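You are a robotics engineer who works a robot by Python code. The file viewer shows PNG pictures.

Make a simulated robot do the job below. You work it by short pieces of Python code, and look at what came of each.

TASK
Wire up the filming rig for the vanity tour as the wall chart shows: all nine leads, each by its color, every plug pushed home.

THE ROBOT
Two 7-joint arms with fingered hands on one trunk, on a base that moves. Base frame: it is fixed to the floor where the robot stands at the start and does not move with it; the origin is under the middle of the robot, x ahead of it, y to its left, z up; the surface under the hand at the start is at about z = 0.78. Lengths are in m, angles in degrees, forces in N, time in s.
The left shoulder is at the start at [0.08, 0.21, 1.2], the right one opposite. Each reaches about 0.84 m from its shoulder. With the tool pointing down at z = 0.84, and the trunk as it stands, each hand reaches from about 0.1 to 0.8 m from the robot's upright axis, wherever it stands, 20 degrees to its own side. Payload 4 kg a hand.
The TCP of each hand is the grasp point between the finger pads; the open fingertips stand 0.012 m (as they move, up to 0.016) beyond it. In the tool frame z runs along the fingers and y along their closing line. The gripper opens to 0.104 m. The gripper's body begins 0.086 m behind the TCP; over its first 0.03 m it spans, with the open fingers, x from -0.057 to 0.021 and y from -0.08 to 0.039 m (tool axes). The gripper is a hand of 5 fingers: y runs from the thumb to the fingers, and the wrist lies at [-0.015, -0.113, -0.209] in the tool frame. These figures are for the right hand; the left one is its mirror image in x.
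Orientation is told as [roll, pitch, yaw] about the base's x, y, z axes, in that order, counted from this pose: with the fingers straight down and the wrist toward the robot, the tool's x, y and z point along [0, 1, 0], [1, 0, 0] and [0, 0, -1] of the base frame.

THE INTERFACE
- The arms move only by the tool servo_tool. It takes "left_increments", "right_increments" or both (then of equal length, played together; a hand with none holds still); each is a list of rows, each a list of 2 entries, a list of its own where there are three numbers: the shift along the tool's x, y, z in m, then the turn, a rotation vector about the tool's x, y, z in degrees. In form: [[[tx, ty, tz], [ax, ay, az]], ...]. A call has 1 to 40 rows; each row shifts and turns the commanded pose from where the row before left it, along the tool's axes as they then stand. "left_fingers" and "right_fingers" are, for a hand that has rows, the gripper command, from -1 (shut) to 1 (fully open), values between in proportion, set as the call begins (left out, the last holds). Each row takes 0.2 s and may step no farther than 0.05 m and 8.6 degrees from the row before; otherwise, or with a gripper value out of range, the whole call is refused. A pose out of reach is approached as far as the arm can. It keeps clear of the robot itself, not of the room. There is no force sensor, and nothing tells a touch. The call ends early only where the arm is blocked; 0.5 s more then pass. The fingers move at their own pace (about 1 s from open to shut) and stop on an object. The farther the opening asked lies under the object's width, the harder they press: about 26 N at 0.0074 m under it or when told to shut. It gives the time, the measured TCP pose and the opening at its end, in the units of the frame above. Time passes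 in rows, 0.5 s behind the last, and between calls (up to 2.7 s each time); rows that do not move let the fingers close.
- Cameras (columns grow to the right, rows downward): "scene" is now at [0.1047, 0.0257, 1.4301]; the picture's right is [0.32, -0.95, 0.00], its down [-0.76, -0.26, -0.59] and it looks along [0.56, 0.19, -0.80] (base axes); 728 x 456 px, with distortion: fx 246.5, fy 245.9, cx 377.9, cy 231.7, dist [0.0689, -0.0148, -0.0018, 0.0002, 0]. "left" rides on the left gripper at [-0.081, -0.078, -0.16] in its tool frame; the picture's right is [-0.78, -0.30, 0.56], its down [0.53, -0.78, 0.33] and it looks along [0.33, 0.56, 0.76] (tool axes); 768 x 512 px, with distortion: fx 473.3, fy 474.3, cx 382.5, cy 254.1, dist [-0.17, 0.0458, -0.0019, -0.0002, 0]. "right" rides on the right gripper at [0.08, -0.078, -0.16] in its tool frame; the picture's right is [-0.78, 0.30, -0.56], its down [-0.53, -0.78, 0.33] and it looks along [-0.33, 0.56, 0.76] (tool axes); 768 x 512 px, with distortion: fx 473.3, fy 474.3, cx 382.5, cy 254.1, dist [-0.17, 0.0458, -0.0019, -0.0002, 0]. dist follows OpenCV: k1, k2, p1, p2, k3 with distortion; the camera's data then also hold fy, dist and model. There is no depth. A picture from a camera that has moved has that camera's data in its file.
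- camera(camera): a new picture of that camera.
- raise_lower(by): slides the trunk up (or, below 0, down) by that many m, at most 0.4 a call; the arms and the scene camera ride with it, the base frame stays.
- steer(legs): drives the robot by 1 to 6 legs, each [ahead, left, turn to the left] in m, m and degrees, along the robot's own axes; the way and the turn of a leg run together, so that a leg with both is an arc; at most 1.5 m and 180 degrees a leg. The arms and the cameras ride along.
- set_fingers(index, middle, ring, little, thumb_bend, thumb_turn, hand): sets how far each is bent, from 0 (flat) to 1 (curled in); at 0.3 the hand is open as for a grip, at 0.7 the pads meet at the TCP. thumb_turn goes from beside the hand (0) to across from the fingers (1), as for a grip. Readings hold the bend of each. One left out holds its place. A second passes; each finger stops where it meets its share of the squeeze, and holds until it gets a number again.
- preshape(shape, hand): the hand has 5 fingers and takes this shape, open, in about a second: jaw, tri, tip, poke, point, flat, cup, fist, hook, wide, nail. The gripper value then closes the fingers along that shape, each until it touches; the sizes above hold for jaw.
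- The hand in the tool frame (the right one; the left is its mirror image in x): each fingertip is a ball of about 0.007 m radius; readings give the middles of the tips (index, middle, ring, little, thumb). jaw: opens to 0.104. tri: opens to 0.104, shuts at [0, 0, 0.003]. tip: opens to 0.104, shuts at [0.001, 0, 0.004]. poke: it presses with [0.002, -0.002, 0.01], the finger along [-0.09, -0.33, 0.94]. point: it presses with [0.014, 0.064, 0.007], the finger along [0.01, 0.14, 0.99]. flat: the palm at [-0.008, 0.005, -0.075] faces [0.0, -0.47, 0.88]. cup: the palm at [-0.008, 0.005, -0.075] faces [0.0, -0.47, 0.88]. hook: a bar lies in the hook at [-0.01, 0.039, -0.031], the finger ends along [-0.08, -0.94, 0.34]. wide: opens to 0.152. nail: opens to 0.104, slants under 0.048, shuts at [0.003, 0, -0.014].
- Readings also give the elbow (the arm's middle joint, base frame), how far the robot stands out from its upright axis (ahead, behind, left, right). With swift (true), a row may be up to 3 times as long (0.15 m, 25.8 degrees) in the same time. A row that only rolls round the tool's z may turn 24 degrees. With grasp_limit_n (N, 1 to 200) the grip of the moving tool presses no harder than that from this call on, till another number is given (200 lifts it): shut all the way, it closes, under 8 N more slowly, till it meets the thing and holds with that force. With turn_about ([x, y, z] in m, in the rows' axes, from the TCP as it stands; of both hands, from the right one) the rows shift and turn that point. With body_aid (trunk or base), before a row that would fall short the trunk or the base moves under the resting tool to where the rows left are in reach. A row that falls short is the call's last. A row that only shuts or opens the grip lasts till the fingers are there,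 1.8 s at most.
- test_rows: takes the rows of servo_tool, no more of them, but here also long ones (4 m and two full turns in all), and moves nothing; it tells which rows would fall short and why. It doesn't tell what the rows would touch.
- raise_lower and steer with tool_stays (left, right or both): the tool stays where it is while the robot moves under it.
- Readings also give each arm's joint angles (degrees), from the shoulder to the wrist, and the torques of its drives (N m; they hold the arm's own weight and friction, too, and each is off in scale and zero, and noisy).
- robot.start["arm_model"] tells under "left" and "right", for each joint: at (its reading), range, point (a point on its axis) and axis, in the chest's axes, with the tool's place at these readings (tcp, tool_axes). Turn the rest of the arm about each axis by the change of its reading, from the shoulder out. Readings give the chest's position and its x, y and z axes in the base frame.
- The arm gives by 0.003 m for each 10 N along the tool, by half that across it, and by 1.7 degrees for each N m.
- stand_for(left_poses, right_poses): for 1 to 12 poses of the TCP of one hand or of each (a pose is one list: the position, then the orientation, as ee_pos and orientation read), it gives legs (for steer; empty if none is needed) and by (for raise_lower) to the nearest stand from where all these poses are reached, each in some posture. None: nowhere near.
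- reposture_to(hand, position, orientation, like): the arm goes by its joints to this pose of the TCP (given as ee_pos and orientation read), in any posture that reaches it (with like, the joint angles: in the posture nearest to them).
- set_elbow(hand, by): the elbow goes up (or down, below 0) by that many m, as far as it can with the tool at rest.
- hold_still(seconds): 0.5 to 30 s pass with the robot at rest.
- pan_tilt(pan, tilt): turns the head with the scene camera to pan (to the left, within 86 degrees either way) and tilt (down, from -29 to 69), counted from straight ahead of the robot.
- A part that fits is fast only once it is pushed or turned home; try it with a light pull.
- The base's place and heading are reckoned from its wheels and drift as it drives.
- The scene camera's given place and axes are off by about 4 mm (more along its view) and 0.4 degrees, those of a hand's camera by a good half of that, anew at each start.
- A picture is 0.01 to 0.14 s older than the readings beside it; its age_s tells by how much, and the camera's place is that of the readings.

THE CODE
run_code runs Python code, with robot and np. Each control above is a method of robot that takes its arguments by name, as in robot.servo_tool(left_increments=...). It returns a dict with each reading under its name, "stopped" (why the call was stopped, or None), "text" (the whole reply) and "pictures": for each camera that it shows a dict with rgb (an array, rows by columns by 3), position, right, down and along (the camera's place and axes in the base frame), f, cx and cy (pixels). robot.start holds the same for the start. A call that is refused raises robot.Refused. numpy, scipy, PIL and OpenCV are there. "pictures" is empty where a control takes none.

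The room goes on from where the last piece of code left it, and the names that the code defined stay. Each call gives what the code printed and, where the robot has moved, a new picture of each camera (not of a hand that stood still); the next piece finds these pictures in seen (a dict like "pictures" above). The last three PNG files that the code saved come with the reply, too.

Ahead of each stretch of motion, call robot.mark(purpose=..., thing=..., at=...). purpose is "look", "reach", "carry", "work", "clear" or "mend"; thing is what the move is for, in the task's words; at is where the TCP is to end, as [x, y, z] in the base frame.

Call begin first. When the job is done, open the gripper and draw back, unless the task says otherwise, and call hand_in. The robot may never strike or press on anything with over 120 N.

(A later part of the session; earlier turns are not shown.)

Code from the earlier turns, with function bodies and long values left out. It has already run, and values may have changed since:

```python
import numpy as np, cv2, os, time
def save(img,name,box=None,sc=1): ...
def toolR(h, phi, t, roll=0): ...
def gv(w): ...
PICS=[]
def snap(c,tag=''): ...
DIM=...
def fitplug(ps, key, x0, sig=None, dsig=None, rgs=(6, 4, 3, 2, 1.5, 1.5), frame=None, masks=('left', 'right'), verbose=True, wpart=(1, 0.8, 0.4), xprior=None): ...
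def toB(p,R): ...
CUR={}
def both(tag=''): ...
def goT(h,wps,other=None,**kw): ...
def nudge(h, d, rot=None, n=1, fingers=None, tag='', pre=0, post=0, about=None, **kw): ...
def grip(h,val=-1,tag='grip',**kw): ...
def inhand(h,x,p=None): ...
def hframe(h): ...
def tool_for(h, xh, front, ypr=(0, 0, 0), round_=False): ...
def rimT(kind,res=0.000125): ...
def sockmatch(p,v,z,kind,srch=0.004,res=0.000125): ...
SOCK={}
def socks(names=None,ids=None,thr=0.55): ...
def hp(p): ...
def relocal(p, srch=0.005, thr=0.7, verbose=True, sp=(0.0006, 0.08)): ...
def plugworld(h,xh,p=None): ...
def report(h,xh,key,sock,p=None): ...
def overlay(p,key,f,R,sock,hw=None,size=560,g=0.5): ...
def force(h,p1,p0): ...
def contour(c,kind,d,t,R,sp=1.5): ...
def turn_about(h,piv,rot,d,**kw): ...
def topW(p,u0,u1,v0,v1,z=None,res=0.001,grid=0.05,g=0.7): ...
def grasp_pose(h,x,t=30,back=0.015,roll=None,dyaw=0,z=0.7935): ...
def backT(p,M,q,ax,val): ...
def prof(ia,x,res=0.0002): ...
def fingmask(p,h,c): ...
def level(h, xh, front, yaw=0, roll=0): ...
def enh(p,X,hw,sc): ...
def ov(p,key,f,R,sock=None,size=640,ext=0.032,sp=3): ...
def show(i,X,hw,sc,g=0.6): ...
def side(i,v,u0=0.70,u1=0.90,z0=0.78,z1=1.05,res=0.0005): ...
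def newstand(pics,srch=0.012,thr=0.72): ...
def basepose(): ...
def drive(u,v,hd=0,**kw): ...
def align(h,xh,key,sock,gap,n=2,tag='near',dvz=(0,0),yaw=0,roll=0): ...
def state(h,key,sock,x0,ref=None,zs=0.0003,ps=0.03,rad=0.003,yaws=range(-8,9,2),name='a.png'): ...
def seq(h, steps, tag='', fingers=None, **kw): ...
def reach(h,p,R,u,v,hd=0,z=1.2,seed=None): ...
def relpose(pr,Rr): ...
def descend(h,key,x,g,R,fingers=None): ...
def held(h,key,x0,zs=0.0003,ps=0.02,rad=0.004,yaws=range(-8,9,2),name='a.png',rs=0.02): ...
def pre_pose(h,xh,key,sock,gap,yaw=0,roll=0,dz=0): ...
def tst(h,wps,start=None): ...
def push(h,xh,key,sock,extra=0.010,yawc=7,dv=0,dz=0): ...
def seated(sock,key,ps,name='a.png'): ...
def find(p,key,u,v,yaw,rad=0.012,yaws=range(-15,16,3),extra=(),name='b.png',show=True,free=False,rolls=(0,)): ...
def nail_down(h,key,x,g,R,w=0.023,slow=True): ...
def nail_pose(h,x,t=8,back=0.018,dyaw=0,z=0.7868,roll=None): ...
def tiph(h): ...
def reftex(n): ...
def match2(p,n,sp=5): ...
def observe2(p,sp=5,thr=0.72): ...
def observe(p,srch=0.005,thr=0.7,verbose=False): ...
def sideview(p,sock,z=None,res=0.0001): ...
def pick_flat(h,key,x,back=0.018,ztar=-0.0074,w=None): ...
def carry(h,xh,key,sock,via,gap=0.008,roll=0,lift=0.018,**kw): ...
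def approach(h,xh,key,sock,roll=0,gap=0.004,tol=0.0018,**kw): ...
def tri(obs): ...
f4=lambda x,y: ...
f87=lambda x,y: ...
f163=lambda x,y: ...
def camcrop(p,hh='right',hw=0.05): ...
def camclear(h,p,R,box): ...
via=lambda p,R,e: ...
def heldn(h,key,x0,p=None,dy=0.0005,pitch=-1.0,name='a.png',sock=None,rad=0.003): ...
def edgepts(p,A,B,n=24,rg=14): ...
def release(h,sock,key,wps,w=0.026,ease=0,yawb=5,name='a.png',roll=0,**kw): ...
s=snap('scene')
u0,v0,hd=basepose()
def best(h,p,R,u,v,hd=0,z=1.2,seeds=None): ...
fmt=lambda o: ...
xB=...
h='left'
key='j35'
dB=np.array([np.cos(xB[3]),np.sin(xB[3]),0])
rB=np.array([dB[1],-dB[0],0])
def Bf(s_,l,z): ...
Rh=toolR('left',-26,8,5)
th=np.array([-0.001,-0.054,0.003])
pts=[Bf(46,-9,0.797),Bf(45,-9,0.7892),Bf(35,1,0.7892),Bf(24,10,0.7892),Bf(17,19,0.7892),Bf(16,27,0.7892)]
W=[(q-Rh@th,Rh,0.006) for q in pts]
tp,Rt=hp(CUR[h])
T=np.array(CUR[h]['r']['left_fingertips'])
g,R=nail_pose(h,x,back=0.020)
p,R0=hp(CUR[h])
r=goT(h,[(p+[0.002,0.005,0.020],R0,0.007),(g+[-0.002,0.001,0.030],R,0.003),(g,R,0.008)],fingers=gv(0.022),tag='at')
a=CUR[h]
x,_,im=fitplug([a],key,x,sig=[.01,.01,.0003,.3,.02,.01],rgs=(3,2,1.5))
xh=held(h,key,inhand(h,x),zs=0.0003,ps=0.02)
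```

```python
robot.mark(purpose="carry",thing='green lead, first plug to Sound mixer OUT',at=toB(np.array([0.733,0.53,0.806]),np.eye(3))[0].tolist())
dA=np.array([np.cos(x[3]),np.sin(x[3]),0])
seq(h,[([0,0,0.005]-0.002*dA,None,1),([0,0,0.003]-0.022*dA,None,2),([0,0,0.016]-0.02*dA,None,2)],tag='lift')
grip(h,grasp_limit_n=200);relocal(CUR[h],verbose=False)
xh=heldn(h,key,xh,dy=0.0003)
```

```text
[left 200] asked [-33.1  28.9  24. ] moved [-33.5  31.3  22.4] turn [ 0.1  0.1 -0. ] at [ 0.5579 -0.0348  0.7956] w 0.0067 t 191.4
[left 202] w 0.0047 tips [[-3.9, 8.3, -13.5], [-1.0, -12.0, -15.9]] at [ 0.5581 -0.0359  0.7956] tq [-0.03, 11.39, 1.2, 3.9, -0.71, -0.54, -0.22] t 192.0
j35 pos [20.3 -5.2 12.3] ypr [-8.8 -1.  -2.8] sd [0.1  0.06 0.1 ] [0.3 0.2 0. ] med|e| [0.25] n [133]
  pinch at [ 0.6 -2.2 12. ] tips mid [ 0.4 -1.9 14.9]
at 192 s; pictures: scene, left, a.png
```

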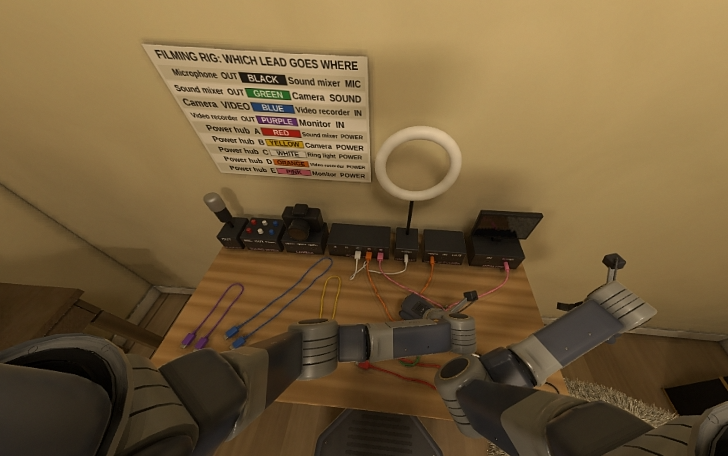

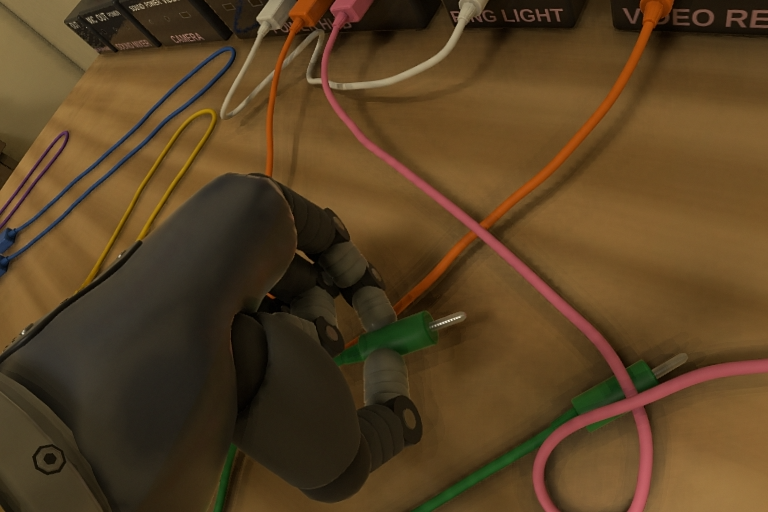

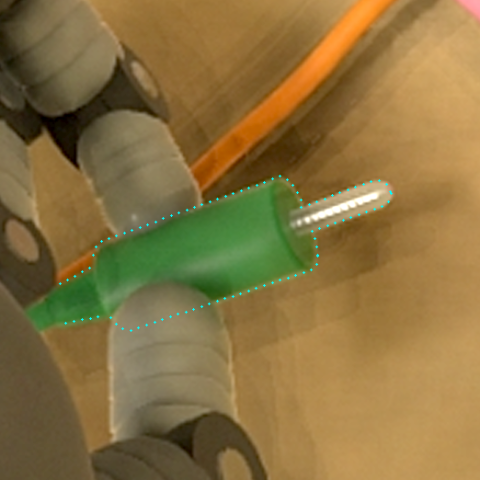

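```python
r=goT(h,[(np.array([0.51,0.06,0.812]),toolR(h,-28,8,0),0.025),(np.array([0.49,0.19,0.818]),toolR(h,-12,10,-8),0.025)],tag='left')
s=snap('scene');save(topW(s,0.33,0.70,-0.25,0.35,res=0.0006),'a.png')
```

```text
Traceback (most recent call last):
  File "code138", line 2, in <module>
    r=goT(h,[(np.array([0.51,0.06,0.812]),toolR(h,-28,8,0),0.025),(np.array([0.49,0.19,0.818]),toolR(h,-12,10,-8),0.025)],tag='left')
  File "code25", line 21, in goT
    if 'every row is in reach' not in tx and not kw.pop('force',False): raise RuntimeError('test failed: '+tx[:600])
                                                                        ^^^^^^^^^^^^^^^^^^^^^^^^^^^^^^^^^^^^^^^^^^^^
RuntimeError: test failed: left hand would fall short: row 2, 3, 4 (row 2: the arm would meet the other arm; short by 0.012 m and 1.0 degrees; another posture of the arm reaches the last pose; with body_aid the robot looks for a place from which the rows are in reach)
left fingertips at the last pose, as now bent (base frame): [[0.466, 0.251, 0.83], [0.447, 0.249, 0.872], [0.428, 0.248, 0.877], [0.416, 0.249, 0.881], [0.461, 0.232, 0.835]]
at 192 s; pictures: scene
```

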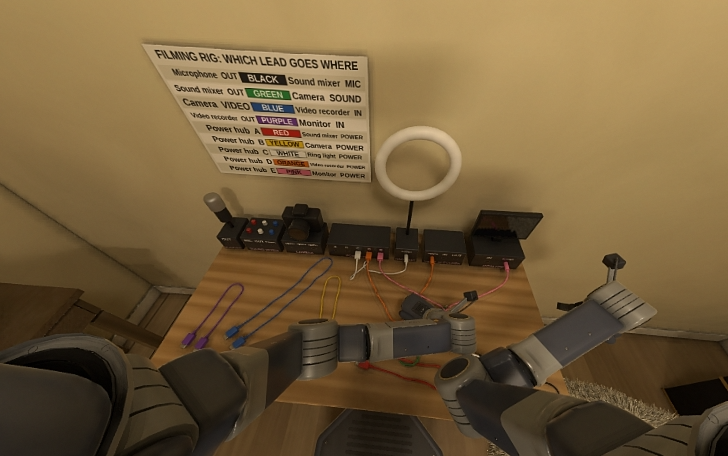

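```python
W=[(np.array([0.545,0.04,0.812]),toolR(h,-26,8,-6),0.025),(np.array([0.50,0.19,0.818]),toolR(h,-12,10,-10),0.025)]
print(tst(h,W))
r=goT(h,W,tag='left')
s=snap('scene');save(topW(s,0.33,0.70,-0.25,0.35,res=0.0006),'a.png')
```

```text
(11, True, 'every row is in reach')
[left 204] rows 11 err mm [ 2.4 -0.7 -1.4] deg 0.38 at [0.5024 0.1893 0.8166] w 0.004 q [16, -9, -42, 99, -34, -91, 108] elb [0.17 0.25 1.  ] t 194.8
at 195 s; pictures: scene, left, a.png
```

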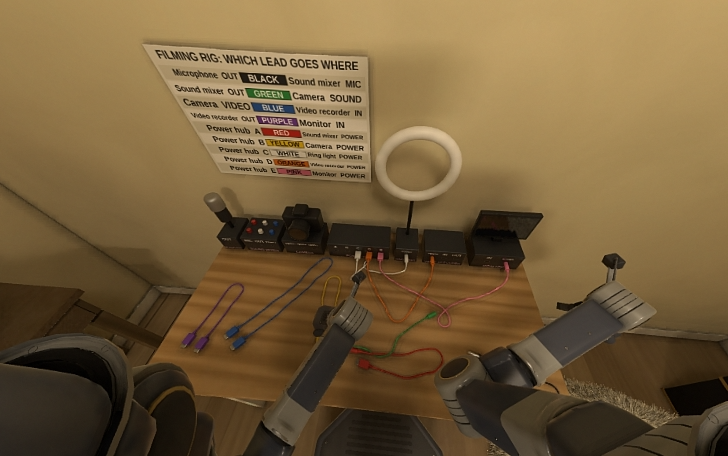

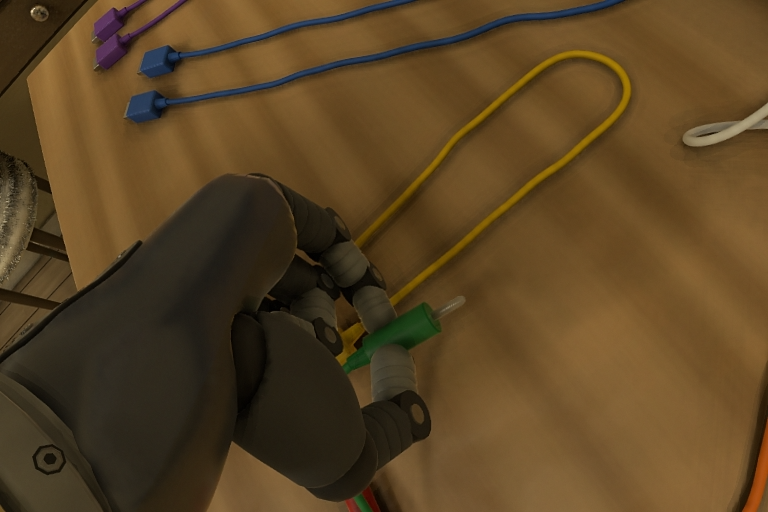

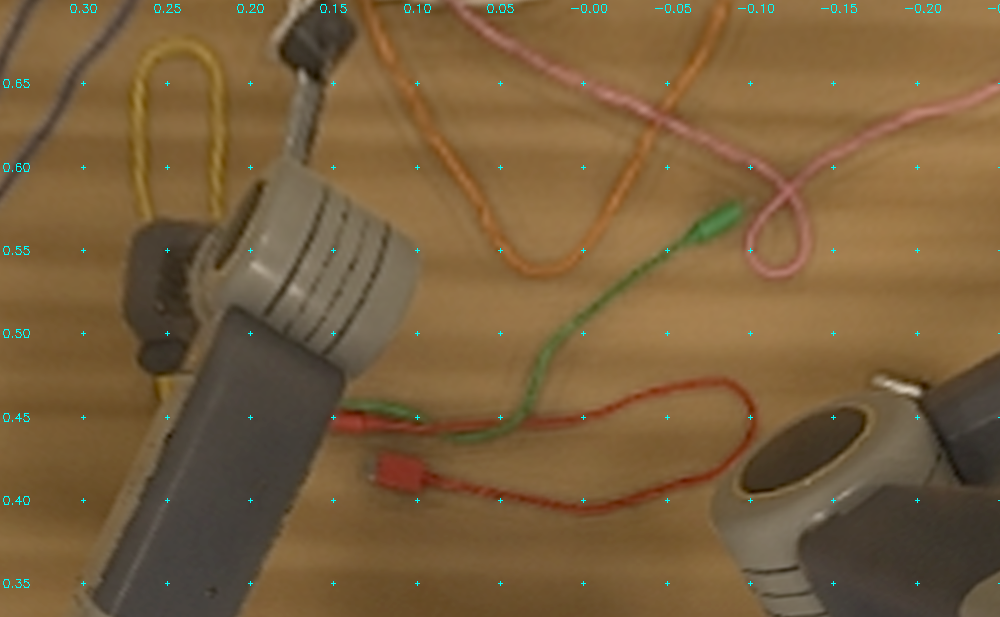

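```python
for z in (1.30,1.24):
  for vb in (0.05,0.15,0.25,0.35):
    print(z,vb,[fmt(best('right',np.array([0.542,-0.042,0.7725]),toolR('right',y,8,-2),u0,vb,0,z)) for y in (-45,-60)], 'L',fmt(best('left',np.array([0.52,0.23,0.825]),toolR('left',-12,10,-15),u0,vb,0,z)))
print(CUR['left']['r']['chest_position'] if 'chest_position' in CUR['left']['r'] else [k for k in CUR['left']['r']])
```

```text
1.3 0.05 ['[-60, 51, 94, 43, -91, -90, 153] m19', '[-6, 56, -103, 38, 84, -95, -158] m14'] L --
1.3 0.15 ['[-59, 46, 97, 57, -89, -84, 138] m31', '[-50, 50, 98, 51, -90, -89, 149] m23'] L --
1.3 0.25 ['[-50, 41, 94, 63, -85, -79, 125] m36', '[-40, 46, 94, 56, -89, -84, 136] m31'] L [-67, 16, 22, 80, -29, -100, 125] m15
1.3 0.35 ['[-33, 37, 86, 62, -81, -74, 115] m41', '[-24, 43, 86, 54, -87, -80, 127] m35'] L [-82, 36, 43, 59, -47, -93, 128] m22
1.24 0.05 ['[-66, 59, 100, 57, -98, -92, 146] m23', '[0, 65, -110, 52, 93, -98, -151] m17'] L --
1.24 0.15 ['[-63, 55, 101, 69, -96, -86, 130] m29', '[-55, 58, 102, 64, -97, -90, 141] m25'] L [-55, 5, 18, 103, -26, -108, 111] m7
1.24 0.25 ['[-53, 49, 98, 75, -91, -81, 117] m34', '[-44, 53, 99, 68, -95, -86, 128] m29'] L [-78, 21, 35, 88, -37, -107, 116] m8
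1.24 0.35 ['[-38, 44, 91, 74, -86, -76, 105] m39', '[-29, 50, 92, 66, -93, -82, 118] m33'] L [-89, 43, 56, 68, -58, -97, 119] m18
['stopped', 'text', 'clock', 'left_ee_pos', 'left_orientation', 'left_width', 'left_shape', 'left_bend', 'left_fingertips', 'left_joint angles', 'left_joint torques', 'left_elbow', 'right_ee_pos', 'right_orientation', 'right_width', 'right_shape', 'right_bend', 'right_fingertips', 'right_joint angles', 'right_joint torques', 'right_elbow', "left joints allow a turn about the tool's z of", 'trunk travel left (down, up)', 'robot x, y, heading', 'stands out', 'chest position', 'chest axes', 'head pan, tilt']
at 195 s; pictures: none, as the robot has not moved
```

```python
print(CUR['left']['r']['trunk travel left (down, up)'])
W=[(np.array([0.575,0.215,0.822]),toolR(h,-10,12,-14),0.022)]
r=goT(h,W,tag='left')
s=snap('scene');save(topW(s,0.33,0.70,-0.25,0.35,res=0.0006),'a.png')
```

```text
[-0.674, 0.166]
[left 207] rows 5 err mm [-0.8  1.3  2.6] deg 0.41 at [0.5742 0.2163 0.8246] w 0.004 q [18, 3, -39, 93, -23, -90, 105] elb [0.22 0.27 1.  ] t 196.4
at 197 s; pictures: scene, left, a.png
```

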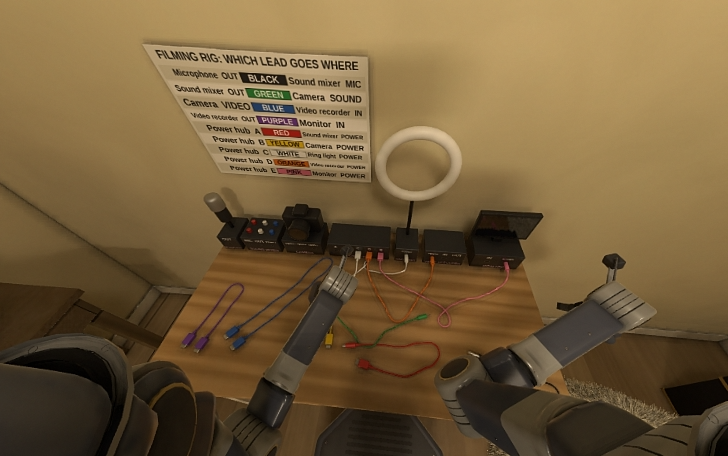

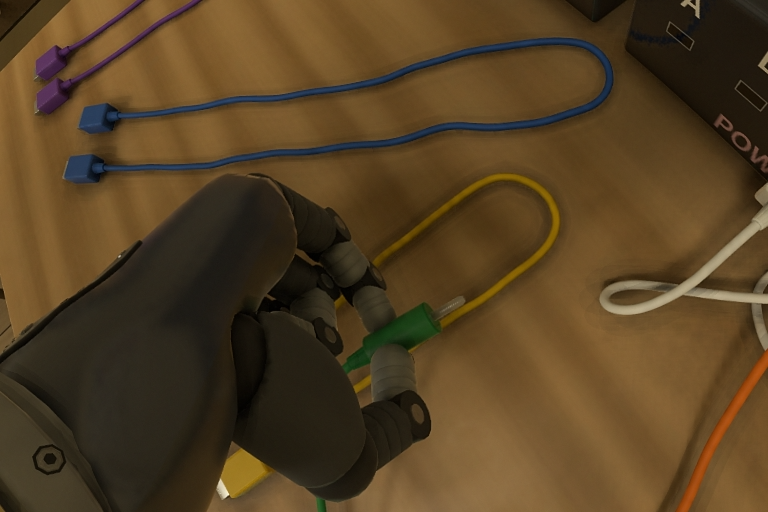

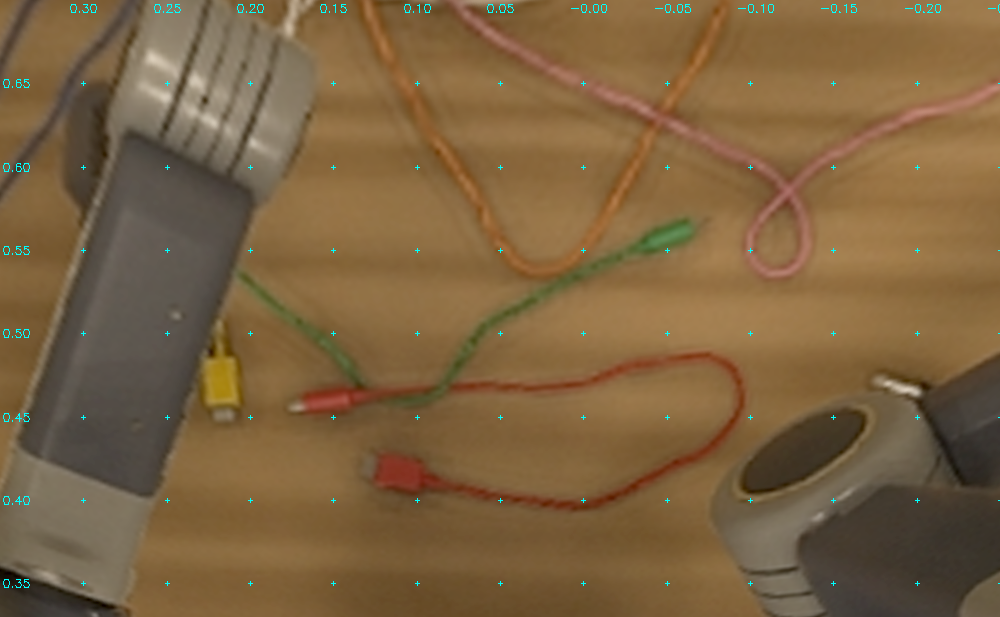

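```python
XH={'left':xh.copy()}
robot.mark(purpose="reach",thing='green lead, second plug',at=toB(np.array([0.556,-0.046,0.7725]),np.eye(3))[0].tolist())
r=drive(0.154,0.25,tool_stays='left')
a,b=both('stand');print(r['left_joint angles'],r['right_joint angles'],hp(a)[0],hp(b)[0],r['chest position'])
newstand([a,b])
s=snap('scene');save(topW(s,0.33,0.70,-0.25,0.35,res=0.0006),'a.png')
```

```text
leg [-0.     0.198  0.   ] base now [ 0.149  0.245 -0.211] t 201.0
[-19.1, 28.8, -45.0, 68.6, -3.2, -101.2, 143.0] [-23.6, 24.4, 77.0, 98.9, -26.4, -74.4, 52.3] [0.5742 0.2131 0.8229] [ 0.5578 -0.2232  0.8977] [0.1229, 0.2605, 1.2988]
 pic 211 right 2 labels, med res 0.09 dp [ 0. -0. -0.]
stand 5 [2.9 3.4] 0.08
at 201 s; pictures: scene, right, a.png
```

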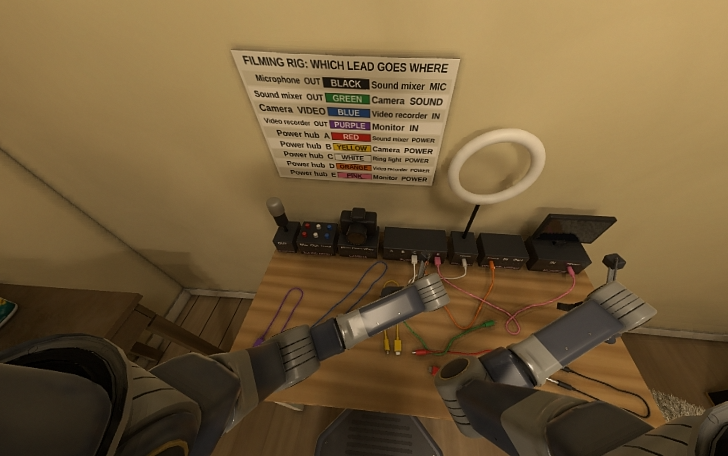

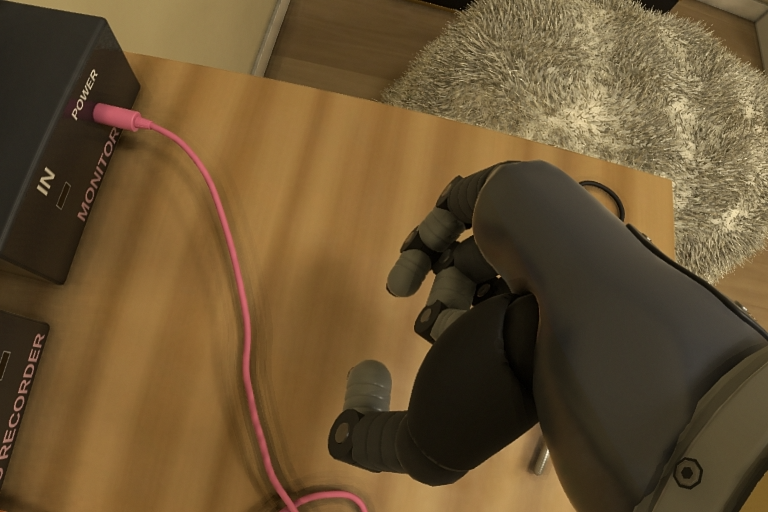

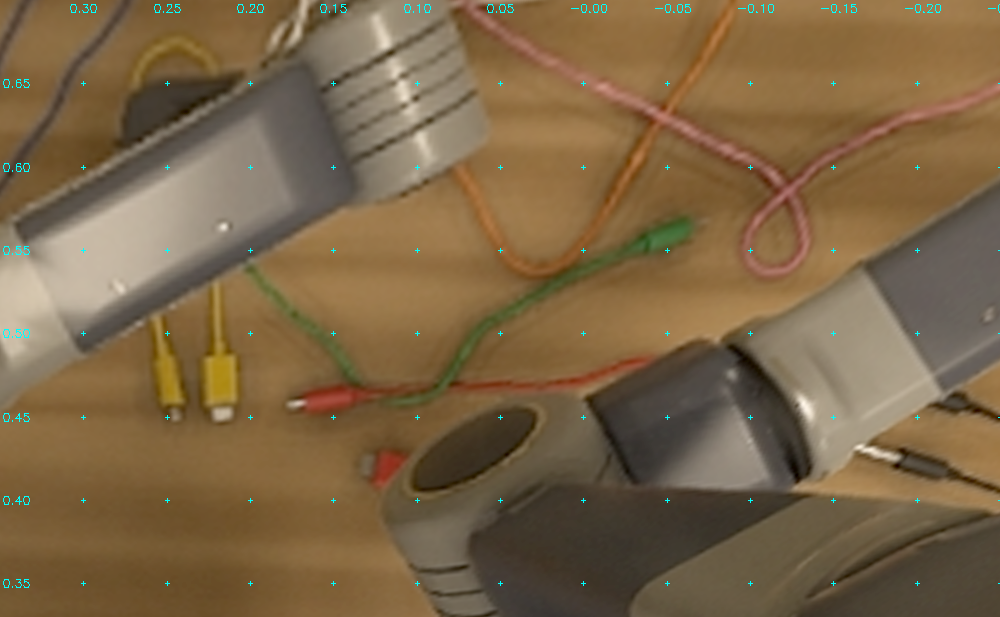

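```python
h='right';x=np.array([0.563,-0.066,0.785,np.radians(-70),0,0])
g,R=nail_pose(h,x,back=0.020)
WR=[(g+[0,-0.02,0.07],toolR(h,-55,10,0)),(g+[0,0,0.04],R,0.02)]
pl,Rl=hp(CUR['left']);WL=[(pl+[0,0,0.003],toolR('left',-10,12,-36))]
goT(h,WR+[(g,R)],other=WL,test=True)
r=goT(h,WR,other=WL,fingers=gv(0.023),tag='hover')
relocal(CUR[h]);x=find(CUR[h],key,x[0],x[1],-70,rad=0.008,yaws=range(-12,13,3),name='a.png')
```

```text
11 every row is in reach
left fingertips at the last pose, as now bent (base frame): [[0.548, 0.289, 0.832], [0.527, 0.306, 0.871], [0.509, 0.308, 0.875], [0.497, 0.309, 0.878], [0.546, 0.274, 0.846]]
right fingertips at the last pose, as now bent (base frame): [[0.537, 0.004, 0.788], [0.554, 0.03, 0.819], [0.549, 0.047, 0.824], [0.546, 0.058, 0.829], [0.577, 0.024, 0.788]]
[right 214] rows 10 err mm [-0.7 -0.5 -0.8] deg 0.22 at [ 0.5549 -0.0479  0.8117] w 0.0227 q [-34, 43, 76, 57, -75, -99, 140] elb [0.39 0.16 1.07] t 204.2
pic 214 no labels
j35 pos [556.9 -63.3 785.2] ypr [-68.8   0.2   0. ] sd [0.17 0.13 0.29] [0.5 0.8 0. ] med|e| [0.22] n [113]
at 204 s; pictures: scene, right, left, a.png
```

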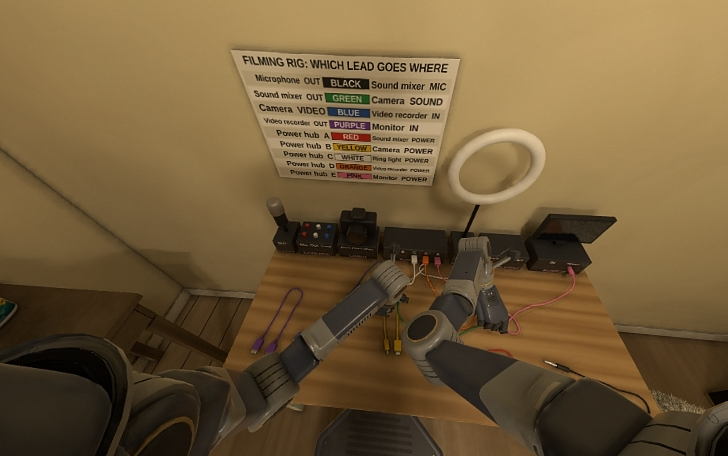

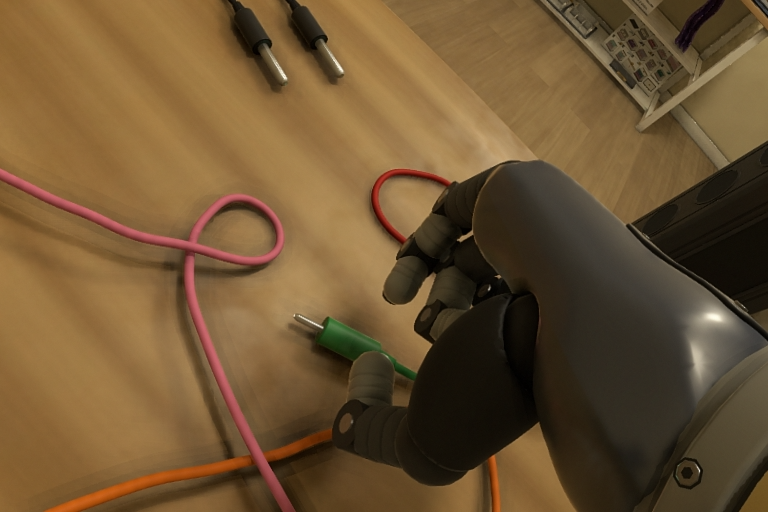

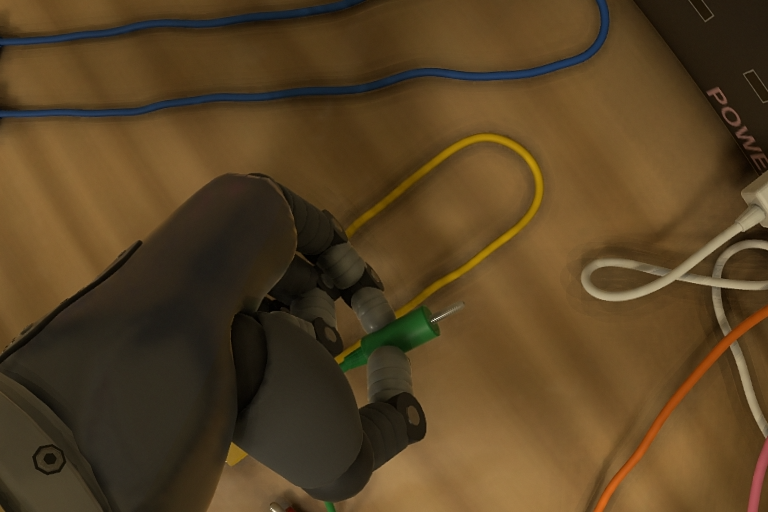

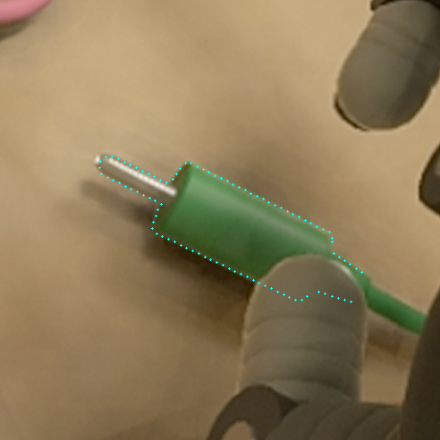

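```python
g,R=nail_pose(h,x,back=0.020,z=0.7872)
x,xh=nail_down(h,key,x,g,R,slow=False);force(h,CUR[h],PICS[214])
```

```text
[right 216] rows 5 err mm [-0.1  0.7 -0.5] deg 0.24 at [ 0.5492 -0.0442  0.7723] w 0.0227 q [-32, 42, 77, 50, -75, -94, 145] elb [0.38 0.16 1.07] t 205.4
j35 pos [556.8 -63.2 784.9] ypr [-69.   -0.1   0. ] sd [0.17 0.13 0.27] [0.6 1.  0. ] med|e| [0.19] n [167]
in hand [20.4 -0.2 12.5] [ 0.  -0.1  2. ] tips [[2.9, 18.9, -14.0], [1.7, -18.3, -15.3]] tq [-0.2, 7.1, -2.88, 4.66, -0.59, -0.2, -0.04] z 0.7723
tip heights [np.float64(0.7873), np.float64(0.7871)]
force on plug (u,v,z) [-0.9 -0.6 -3.5] resid [-0.2   0.05  0.27  0.27  0.    0.02 -0.02]
at 205 s; pictures: scene, right, a.png
```

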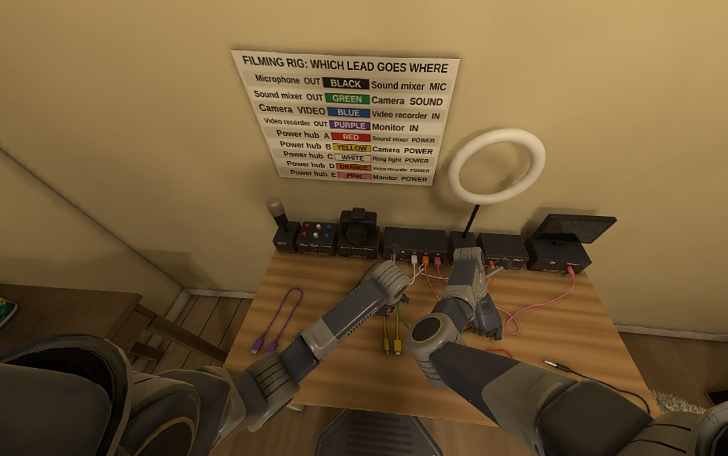

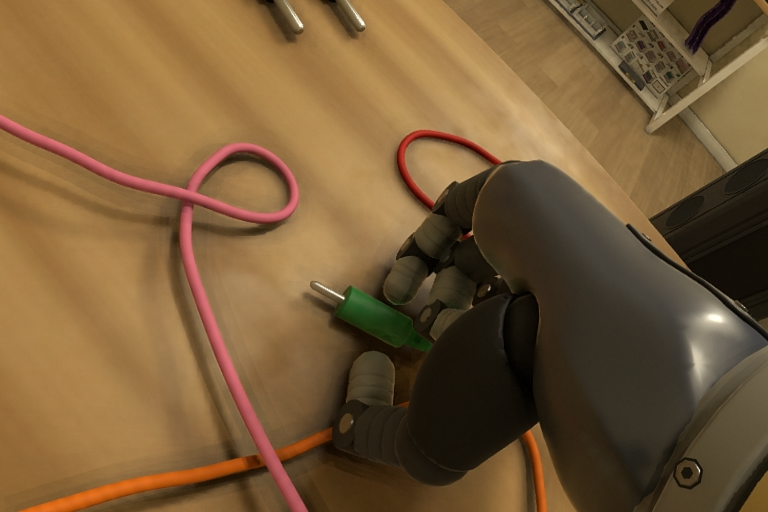

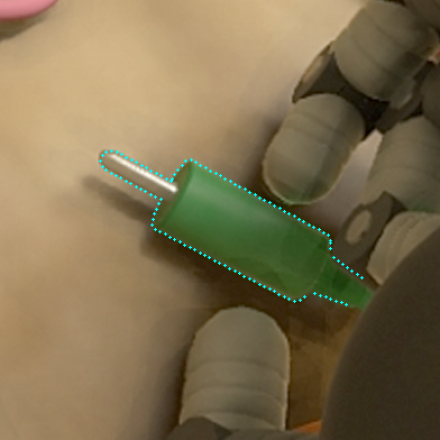

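```python
grip(h,grasp_limit_n=5);tiph(h)
xh=held(h,key,inhand(h,x),zs=0.0003,ps=0.02,name=None)
assert 0.004<CUR[h]['r']['right_width']<0.011
robot.mark(purpose="carry",thing='green lead, second plug to Camera SOUND',at=toB(SOCK['camS']+[-0.02,0,-0.012],np.eye(3))[0].tolist())
nudge(h,[0,0,0.024],n=3,tag='lift')
grip(h,grasp_limit_n=200)
xh=heldn(h,key,xh);XH['right']=xh.copy()
```

```text
[right 218] w 0.0068 tips [[3.2, 9.1, -13.3], [3.7, -13.7, -14.5]] at [ 0.5489 -0.0444  0.772 ] tq [-0.09, 7.91, -3.01, 4.35, -0.71, -0.47, 0.01] t 206.9
tip heights [0.7859, 0.7863] [-0.09, 7.91, -3.01, 4.35, -0.71, -0.47, 0.01]
j35 pos [19.3  4.1 12.9] ypr [1.1 0.2 2. ] sd [0.12 0.14 0.28] [0.5 0.9 0. ] med|e| [0.22] n [131]
   tips [[3.2, 9.1, -13.3], [3.7, -13.7, -14.5]]
[right 220] moved mm [ 0.2 -0.8 26.2] turn [-0.1 -0.   0.1] at [ 0.5491 -0.0451  0.7982] w 0.0064 tq [-0.45, 8.56, -3.8, 5.2, -0.82, -0.4, 0.01] t 208.5
[right 222] w 0.0052 tips [[4.9, 7.6, -14.0], [1.4, -12.2, -15.7]] at [ 0.5492 -0.0451  0.7982] tq [-0.17, 8.17, -3.78, 5.05, -0.81, -0.37, 0.03] t 209.2
j35 pos [18.5  4.  11.5] ypr [ 4.1 -1.   2. ] sd [0.08 0.07 0.1 ] [0.2 0.2 0. ] med|e| [0.31] n [129]
  pinch at [ 1.1  2.8 11.2] tips mid [ 1.1  2.3 15.1]
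at 209 s; pictures: scene, right, a.png
```

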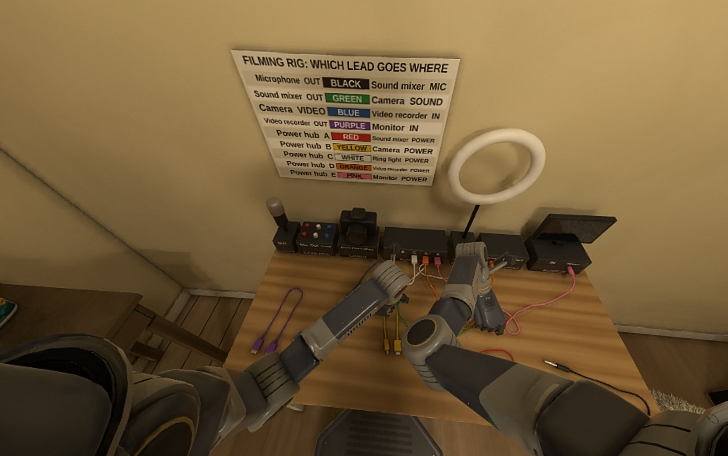

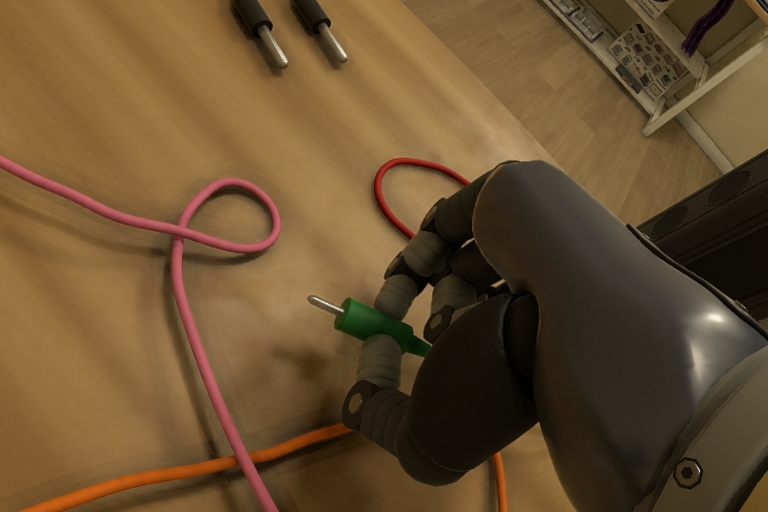

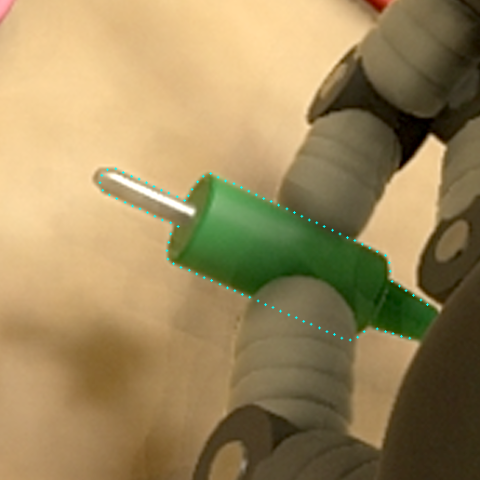

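```python
WR=[(np.array([0.52,0.02,0.845]),toolR('right',-45,10,12),0.02),(np.array([0.52,0.09,0.905]),toolR('right',-20,12,26),0.02)]
WL=[(np.array([0.55,0.29,0.845]),toolR('left',-10,12,-32),0.02),(np.array([0.55,0.37,0.905]),toolR('left',-8,12,-24),0.02)]
r=goT('right',WR,other=WL,tag='free')
s=snap('scene');save(topW(s,0.33,0.70,-0.20,0.45,res=0.0006),'a.png');print(r['left_joint angles'])
```

```text
[right 224] rows 11 err mm [0.4 0.8 0.6] deg 0.33 at [0.5204 0.0908 0.9056] w 0.0048 q [-96, 34, 100, 112, -47, -94, 100] elb [0.19 0.2  1.05] t 211.9
[9.0, 6.2, -32.1, 107.9, -12.5, -106.8, 107.1]
at 212 s; pictures: scene, right, left, a.png
```

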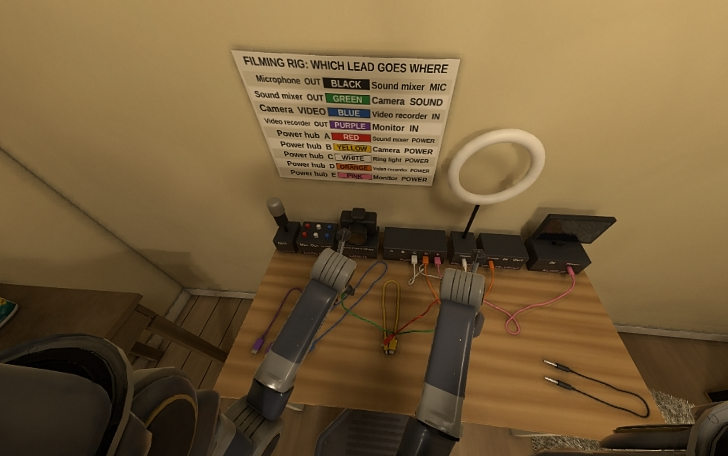

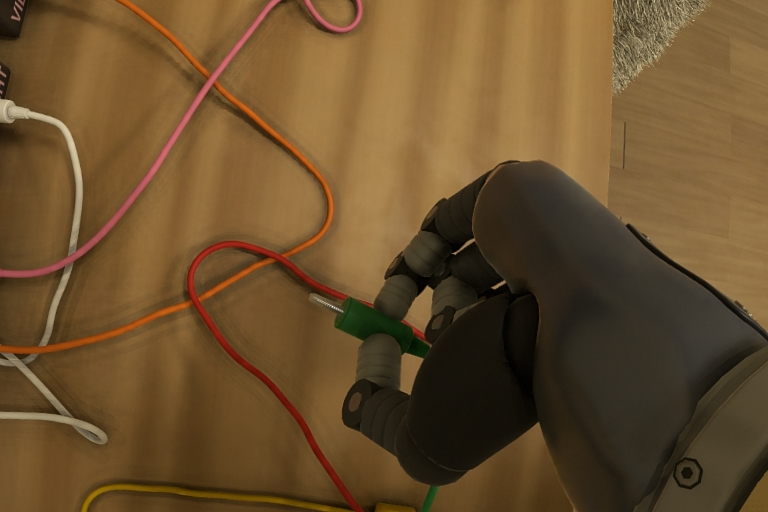

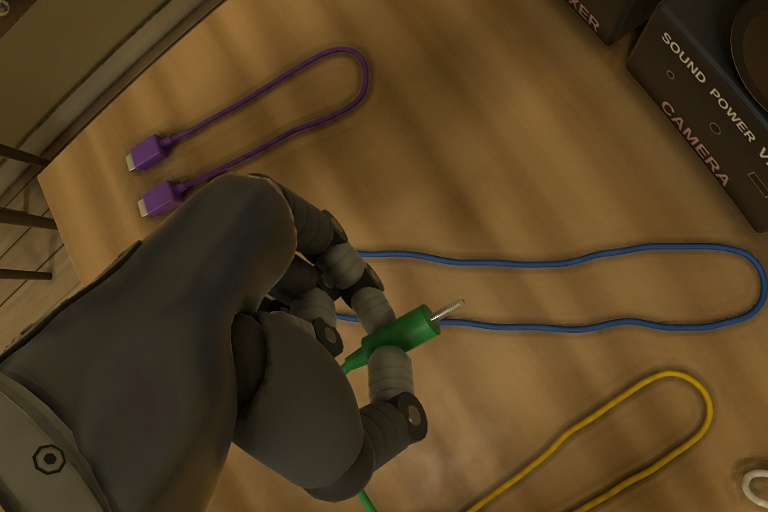

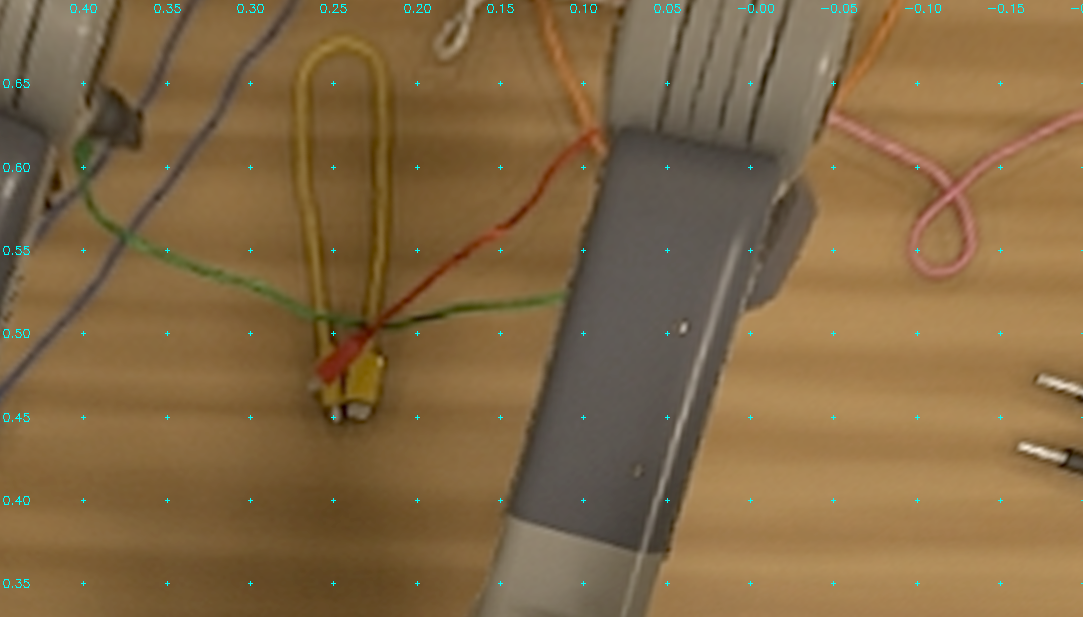

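```python
robot.mark(purpose="mend",thing='green lead, shed the red lead that hangs on it',at=toB(np.array([0.53,0.03,0.99]),np.eye(3))[0].tolist())
WR=[(np.array([0.53,0.025,0.985]),toolR('right',-20,30,24),0.02)]
WL=[(np.array([0.55,0.315,0.985]),toolR('left',-8,30,-24),0.02)]
r=goT('right',WR,other=WL,tag='free')
s=snap('scene');save(topW(s,0.33,0.70,-0.20,0.45,res=0.0006),'a.png');print(r['left_joint angles'])
```

```text
[right 227] rows 7 err mm [0.5 0.1 0.3] deg 0.38 at [0.5305 0.0251 0.9853] w 0.0048 q [-100, 33, 101, 127, -51, -90, 103] elb [0.18 0.2  1.05] t 214.0
[-3.0, 9.2, -39.7, 117.9, -22.8, -112.0, 129.3]
at 214 s; pictures: scene, right, left, a.png
```

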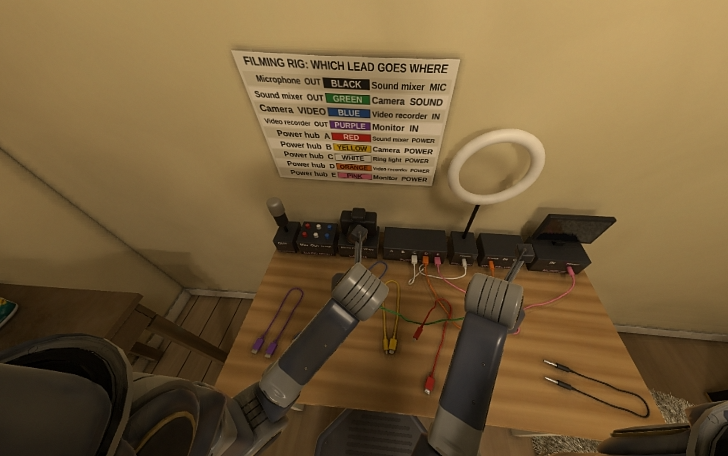

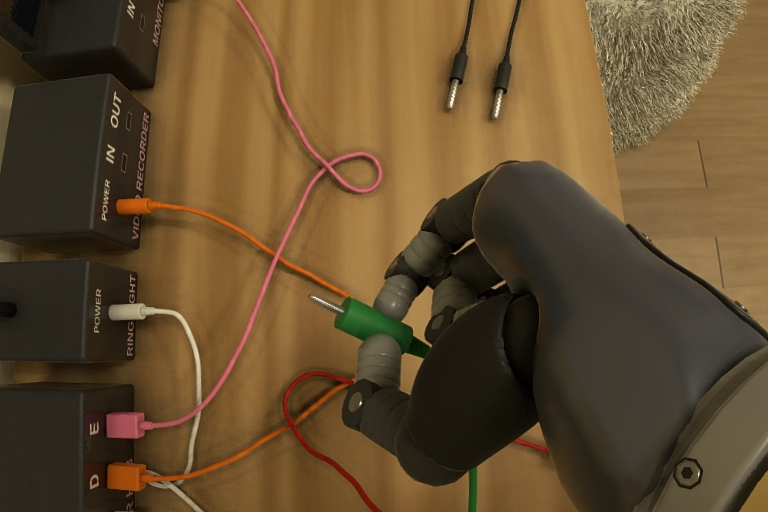

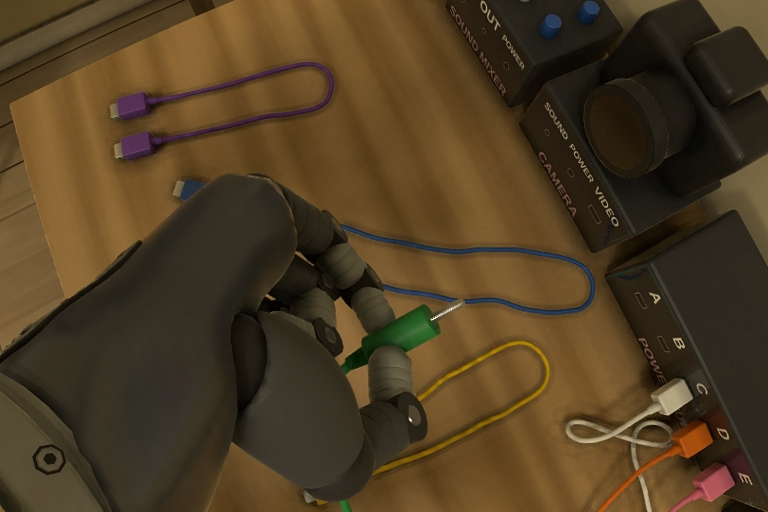

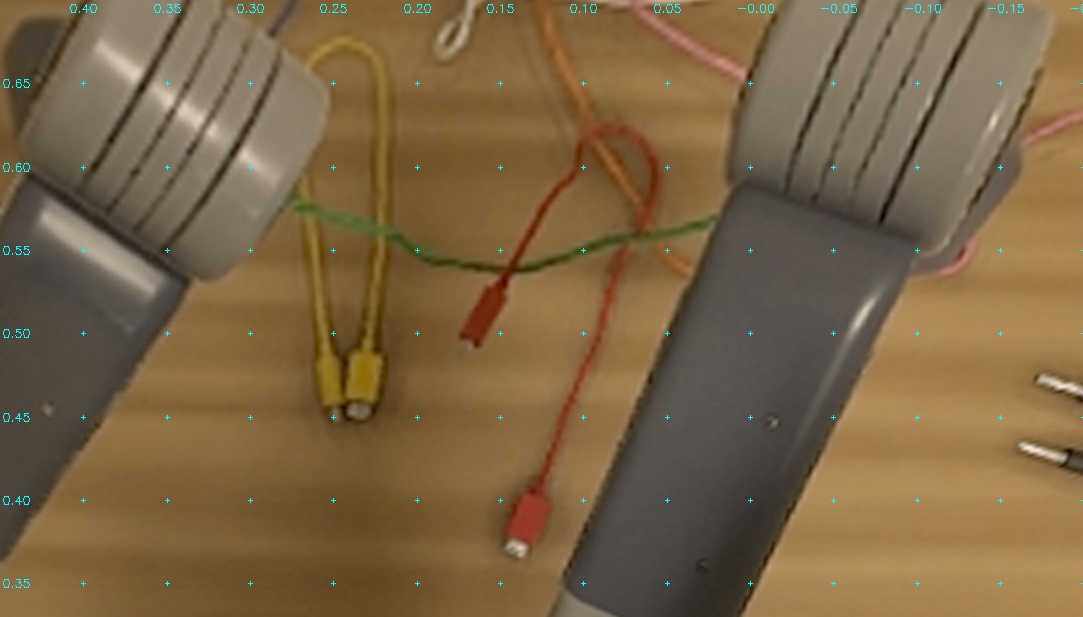

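```python
WR=[(np.array([0.61,0.02,1.055]),toolR('right',-20,42,24),0.02)]
WL=[(np.array([0.63,0.315,1.055]),toolR('left',-8,42,-24),0.02)]
r=goT('right',WR,other=WL,tag='free')
s=snap('scene');save(topW(s,0.33,0.80,-0.20,0.45,res=0.0006),'a.png');print(r['left_joint angles'])
```

```text
[right 230] rows 7 err mm [ 0.6  0.9 -0.6] deg 0.32 at [0.6106 0.0209 1.0544] w 0.0048 q [-76, 40, 74, 119, -63, -87, 105] elb [0.26 0.22 1.07] t 216.0
[-3.6, 25.7, -37.2, 112.5, -20.0, -113.4, 133.5]
at 216 s; pictures: scene, right, left, a.png
```

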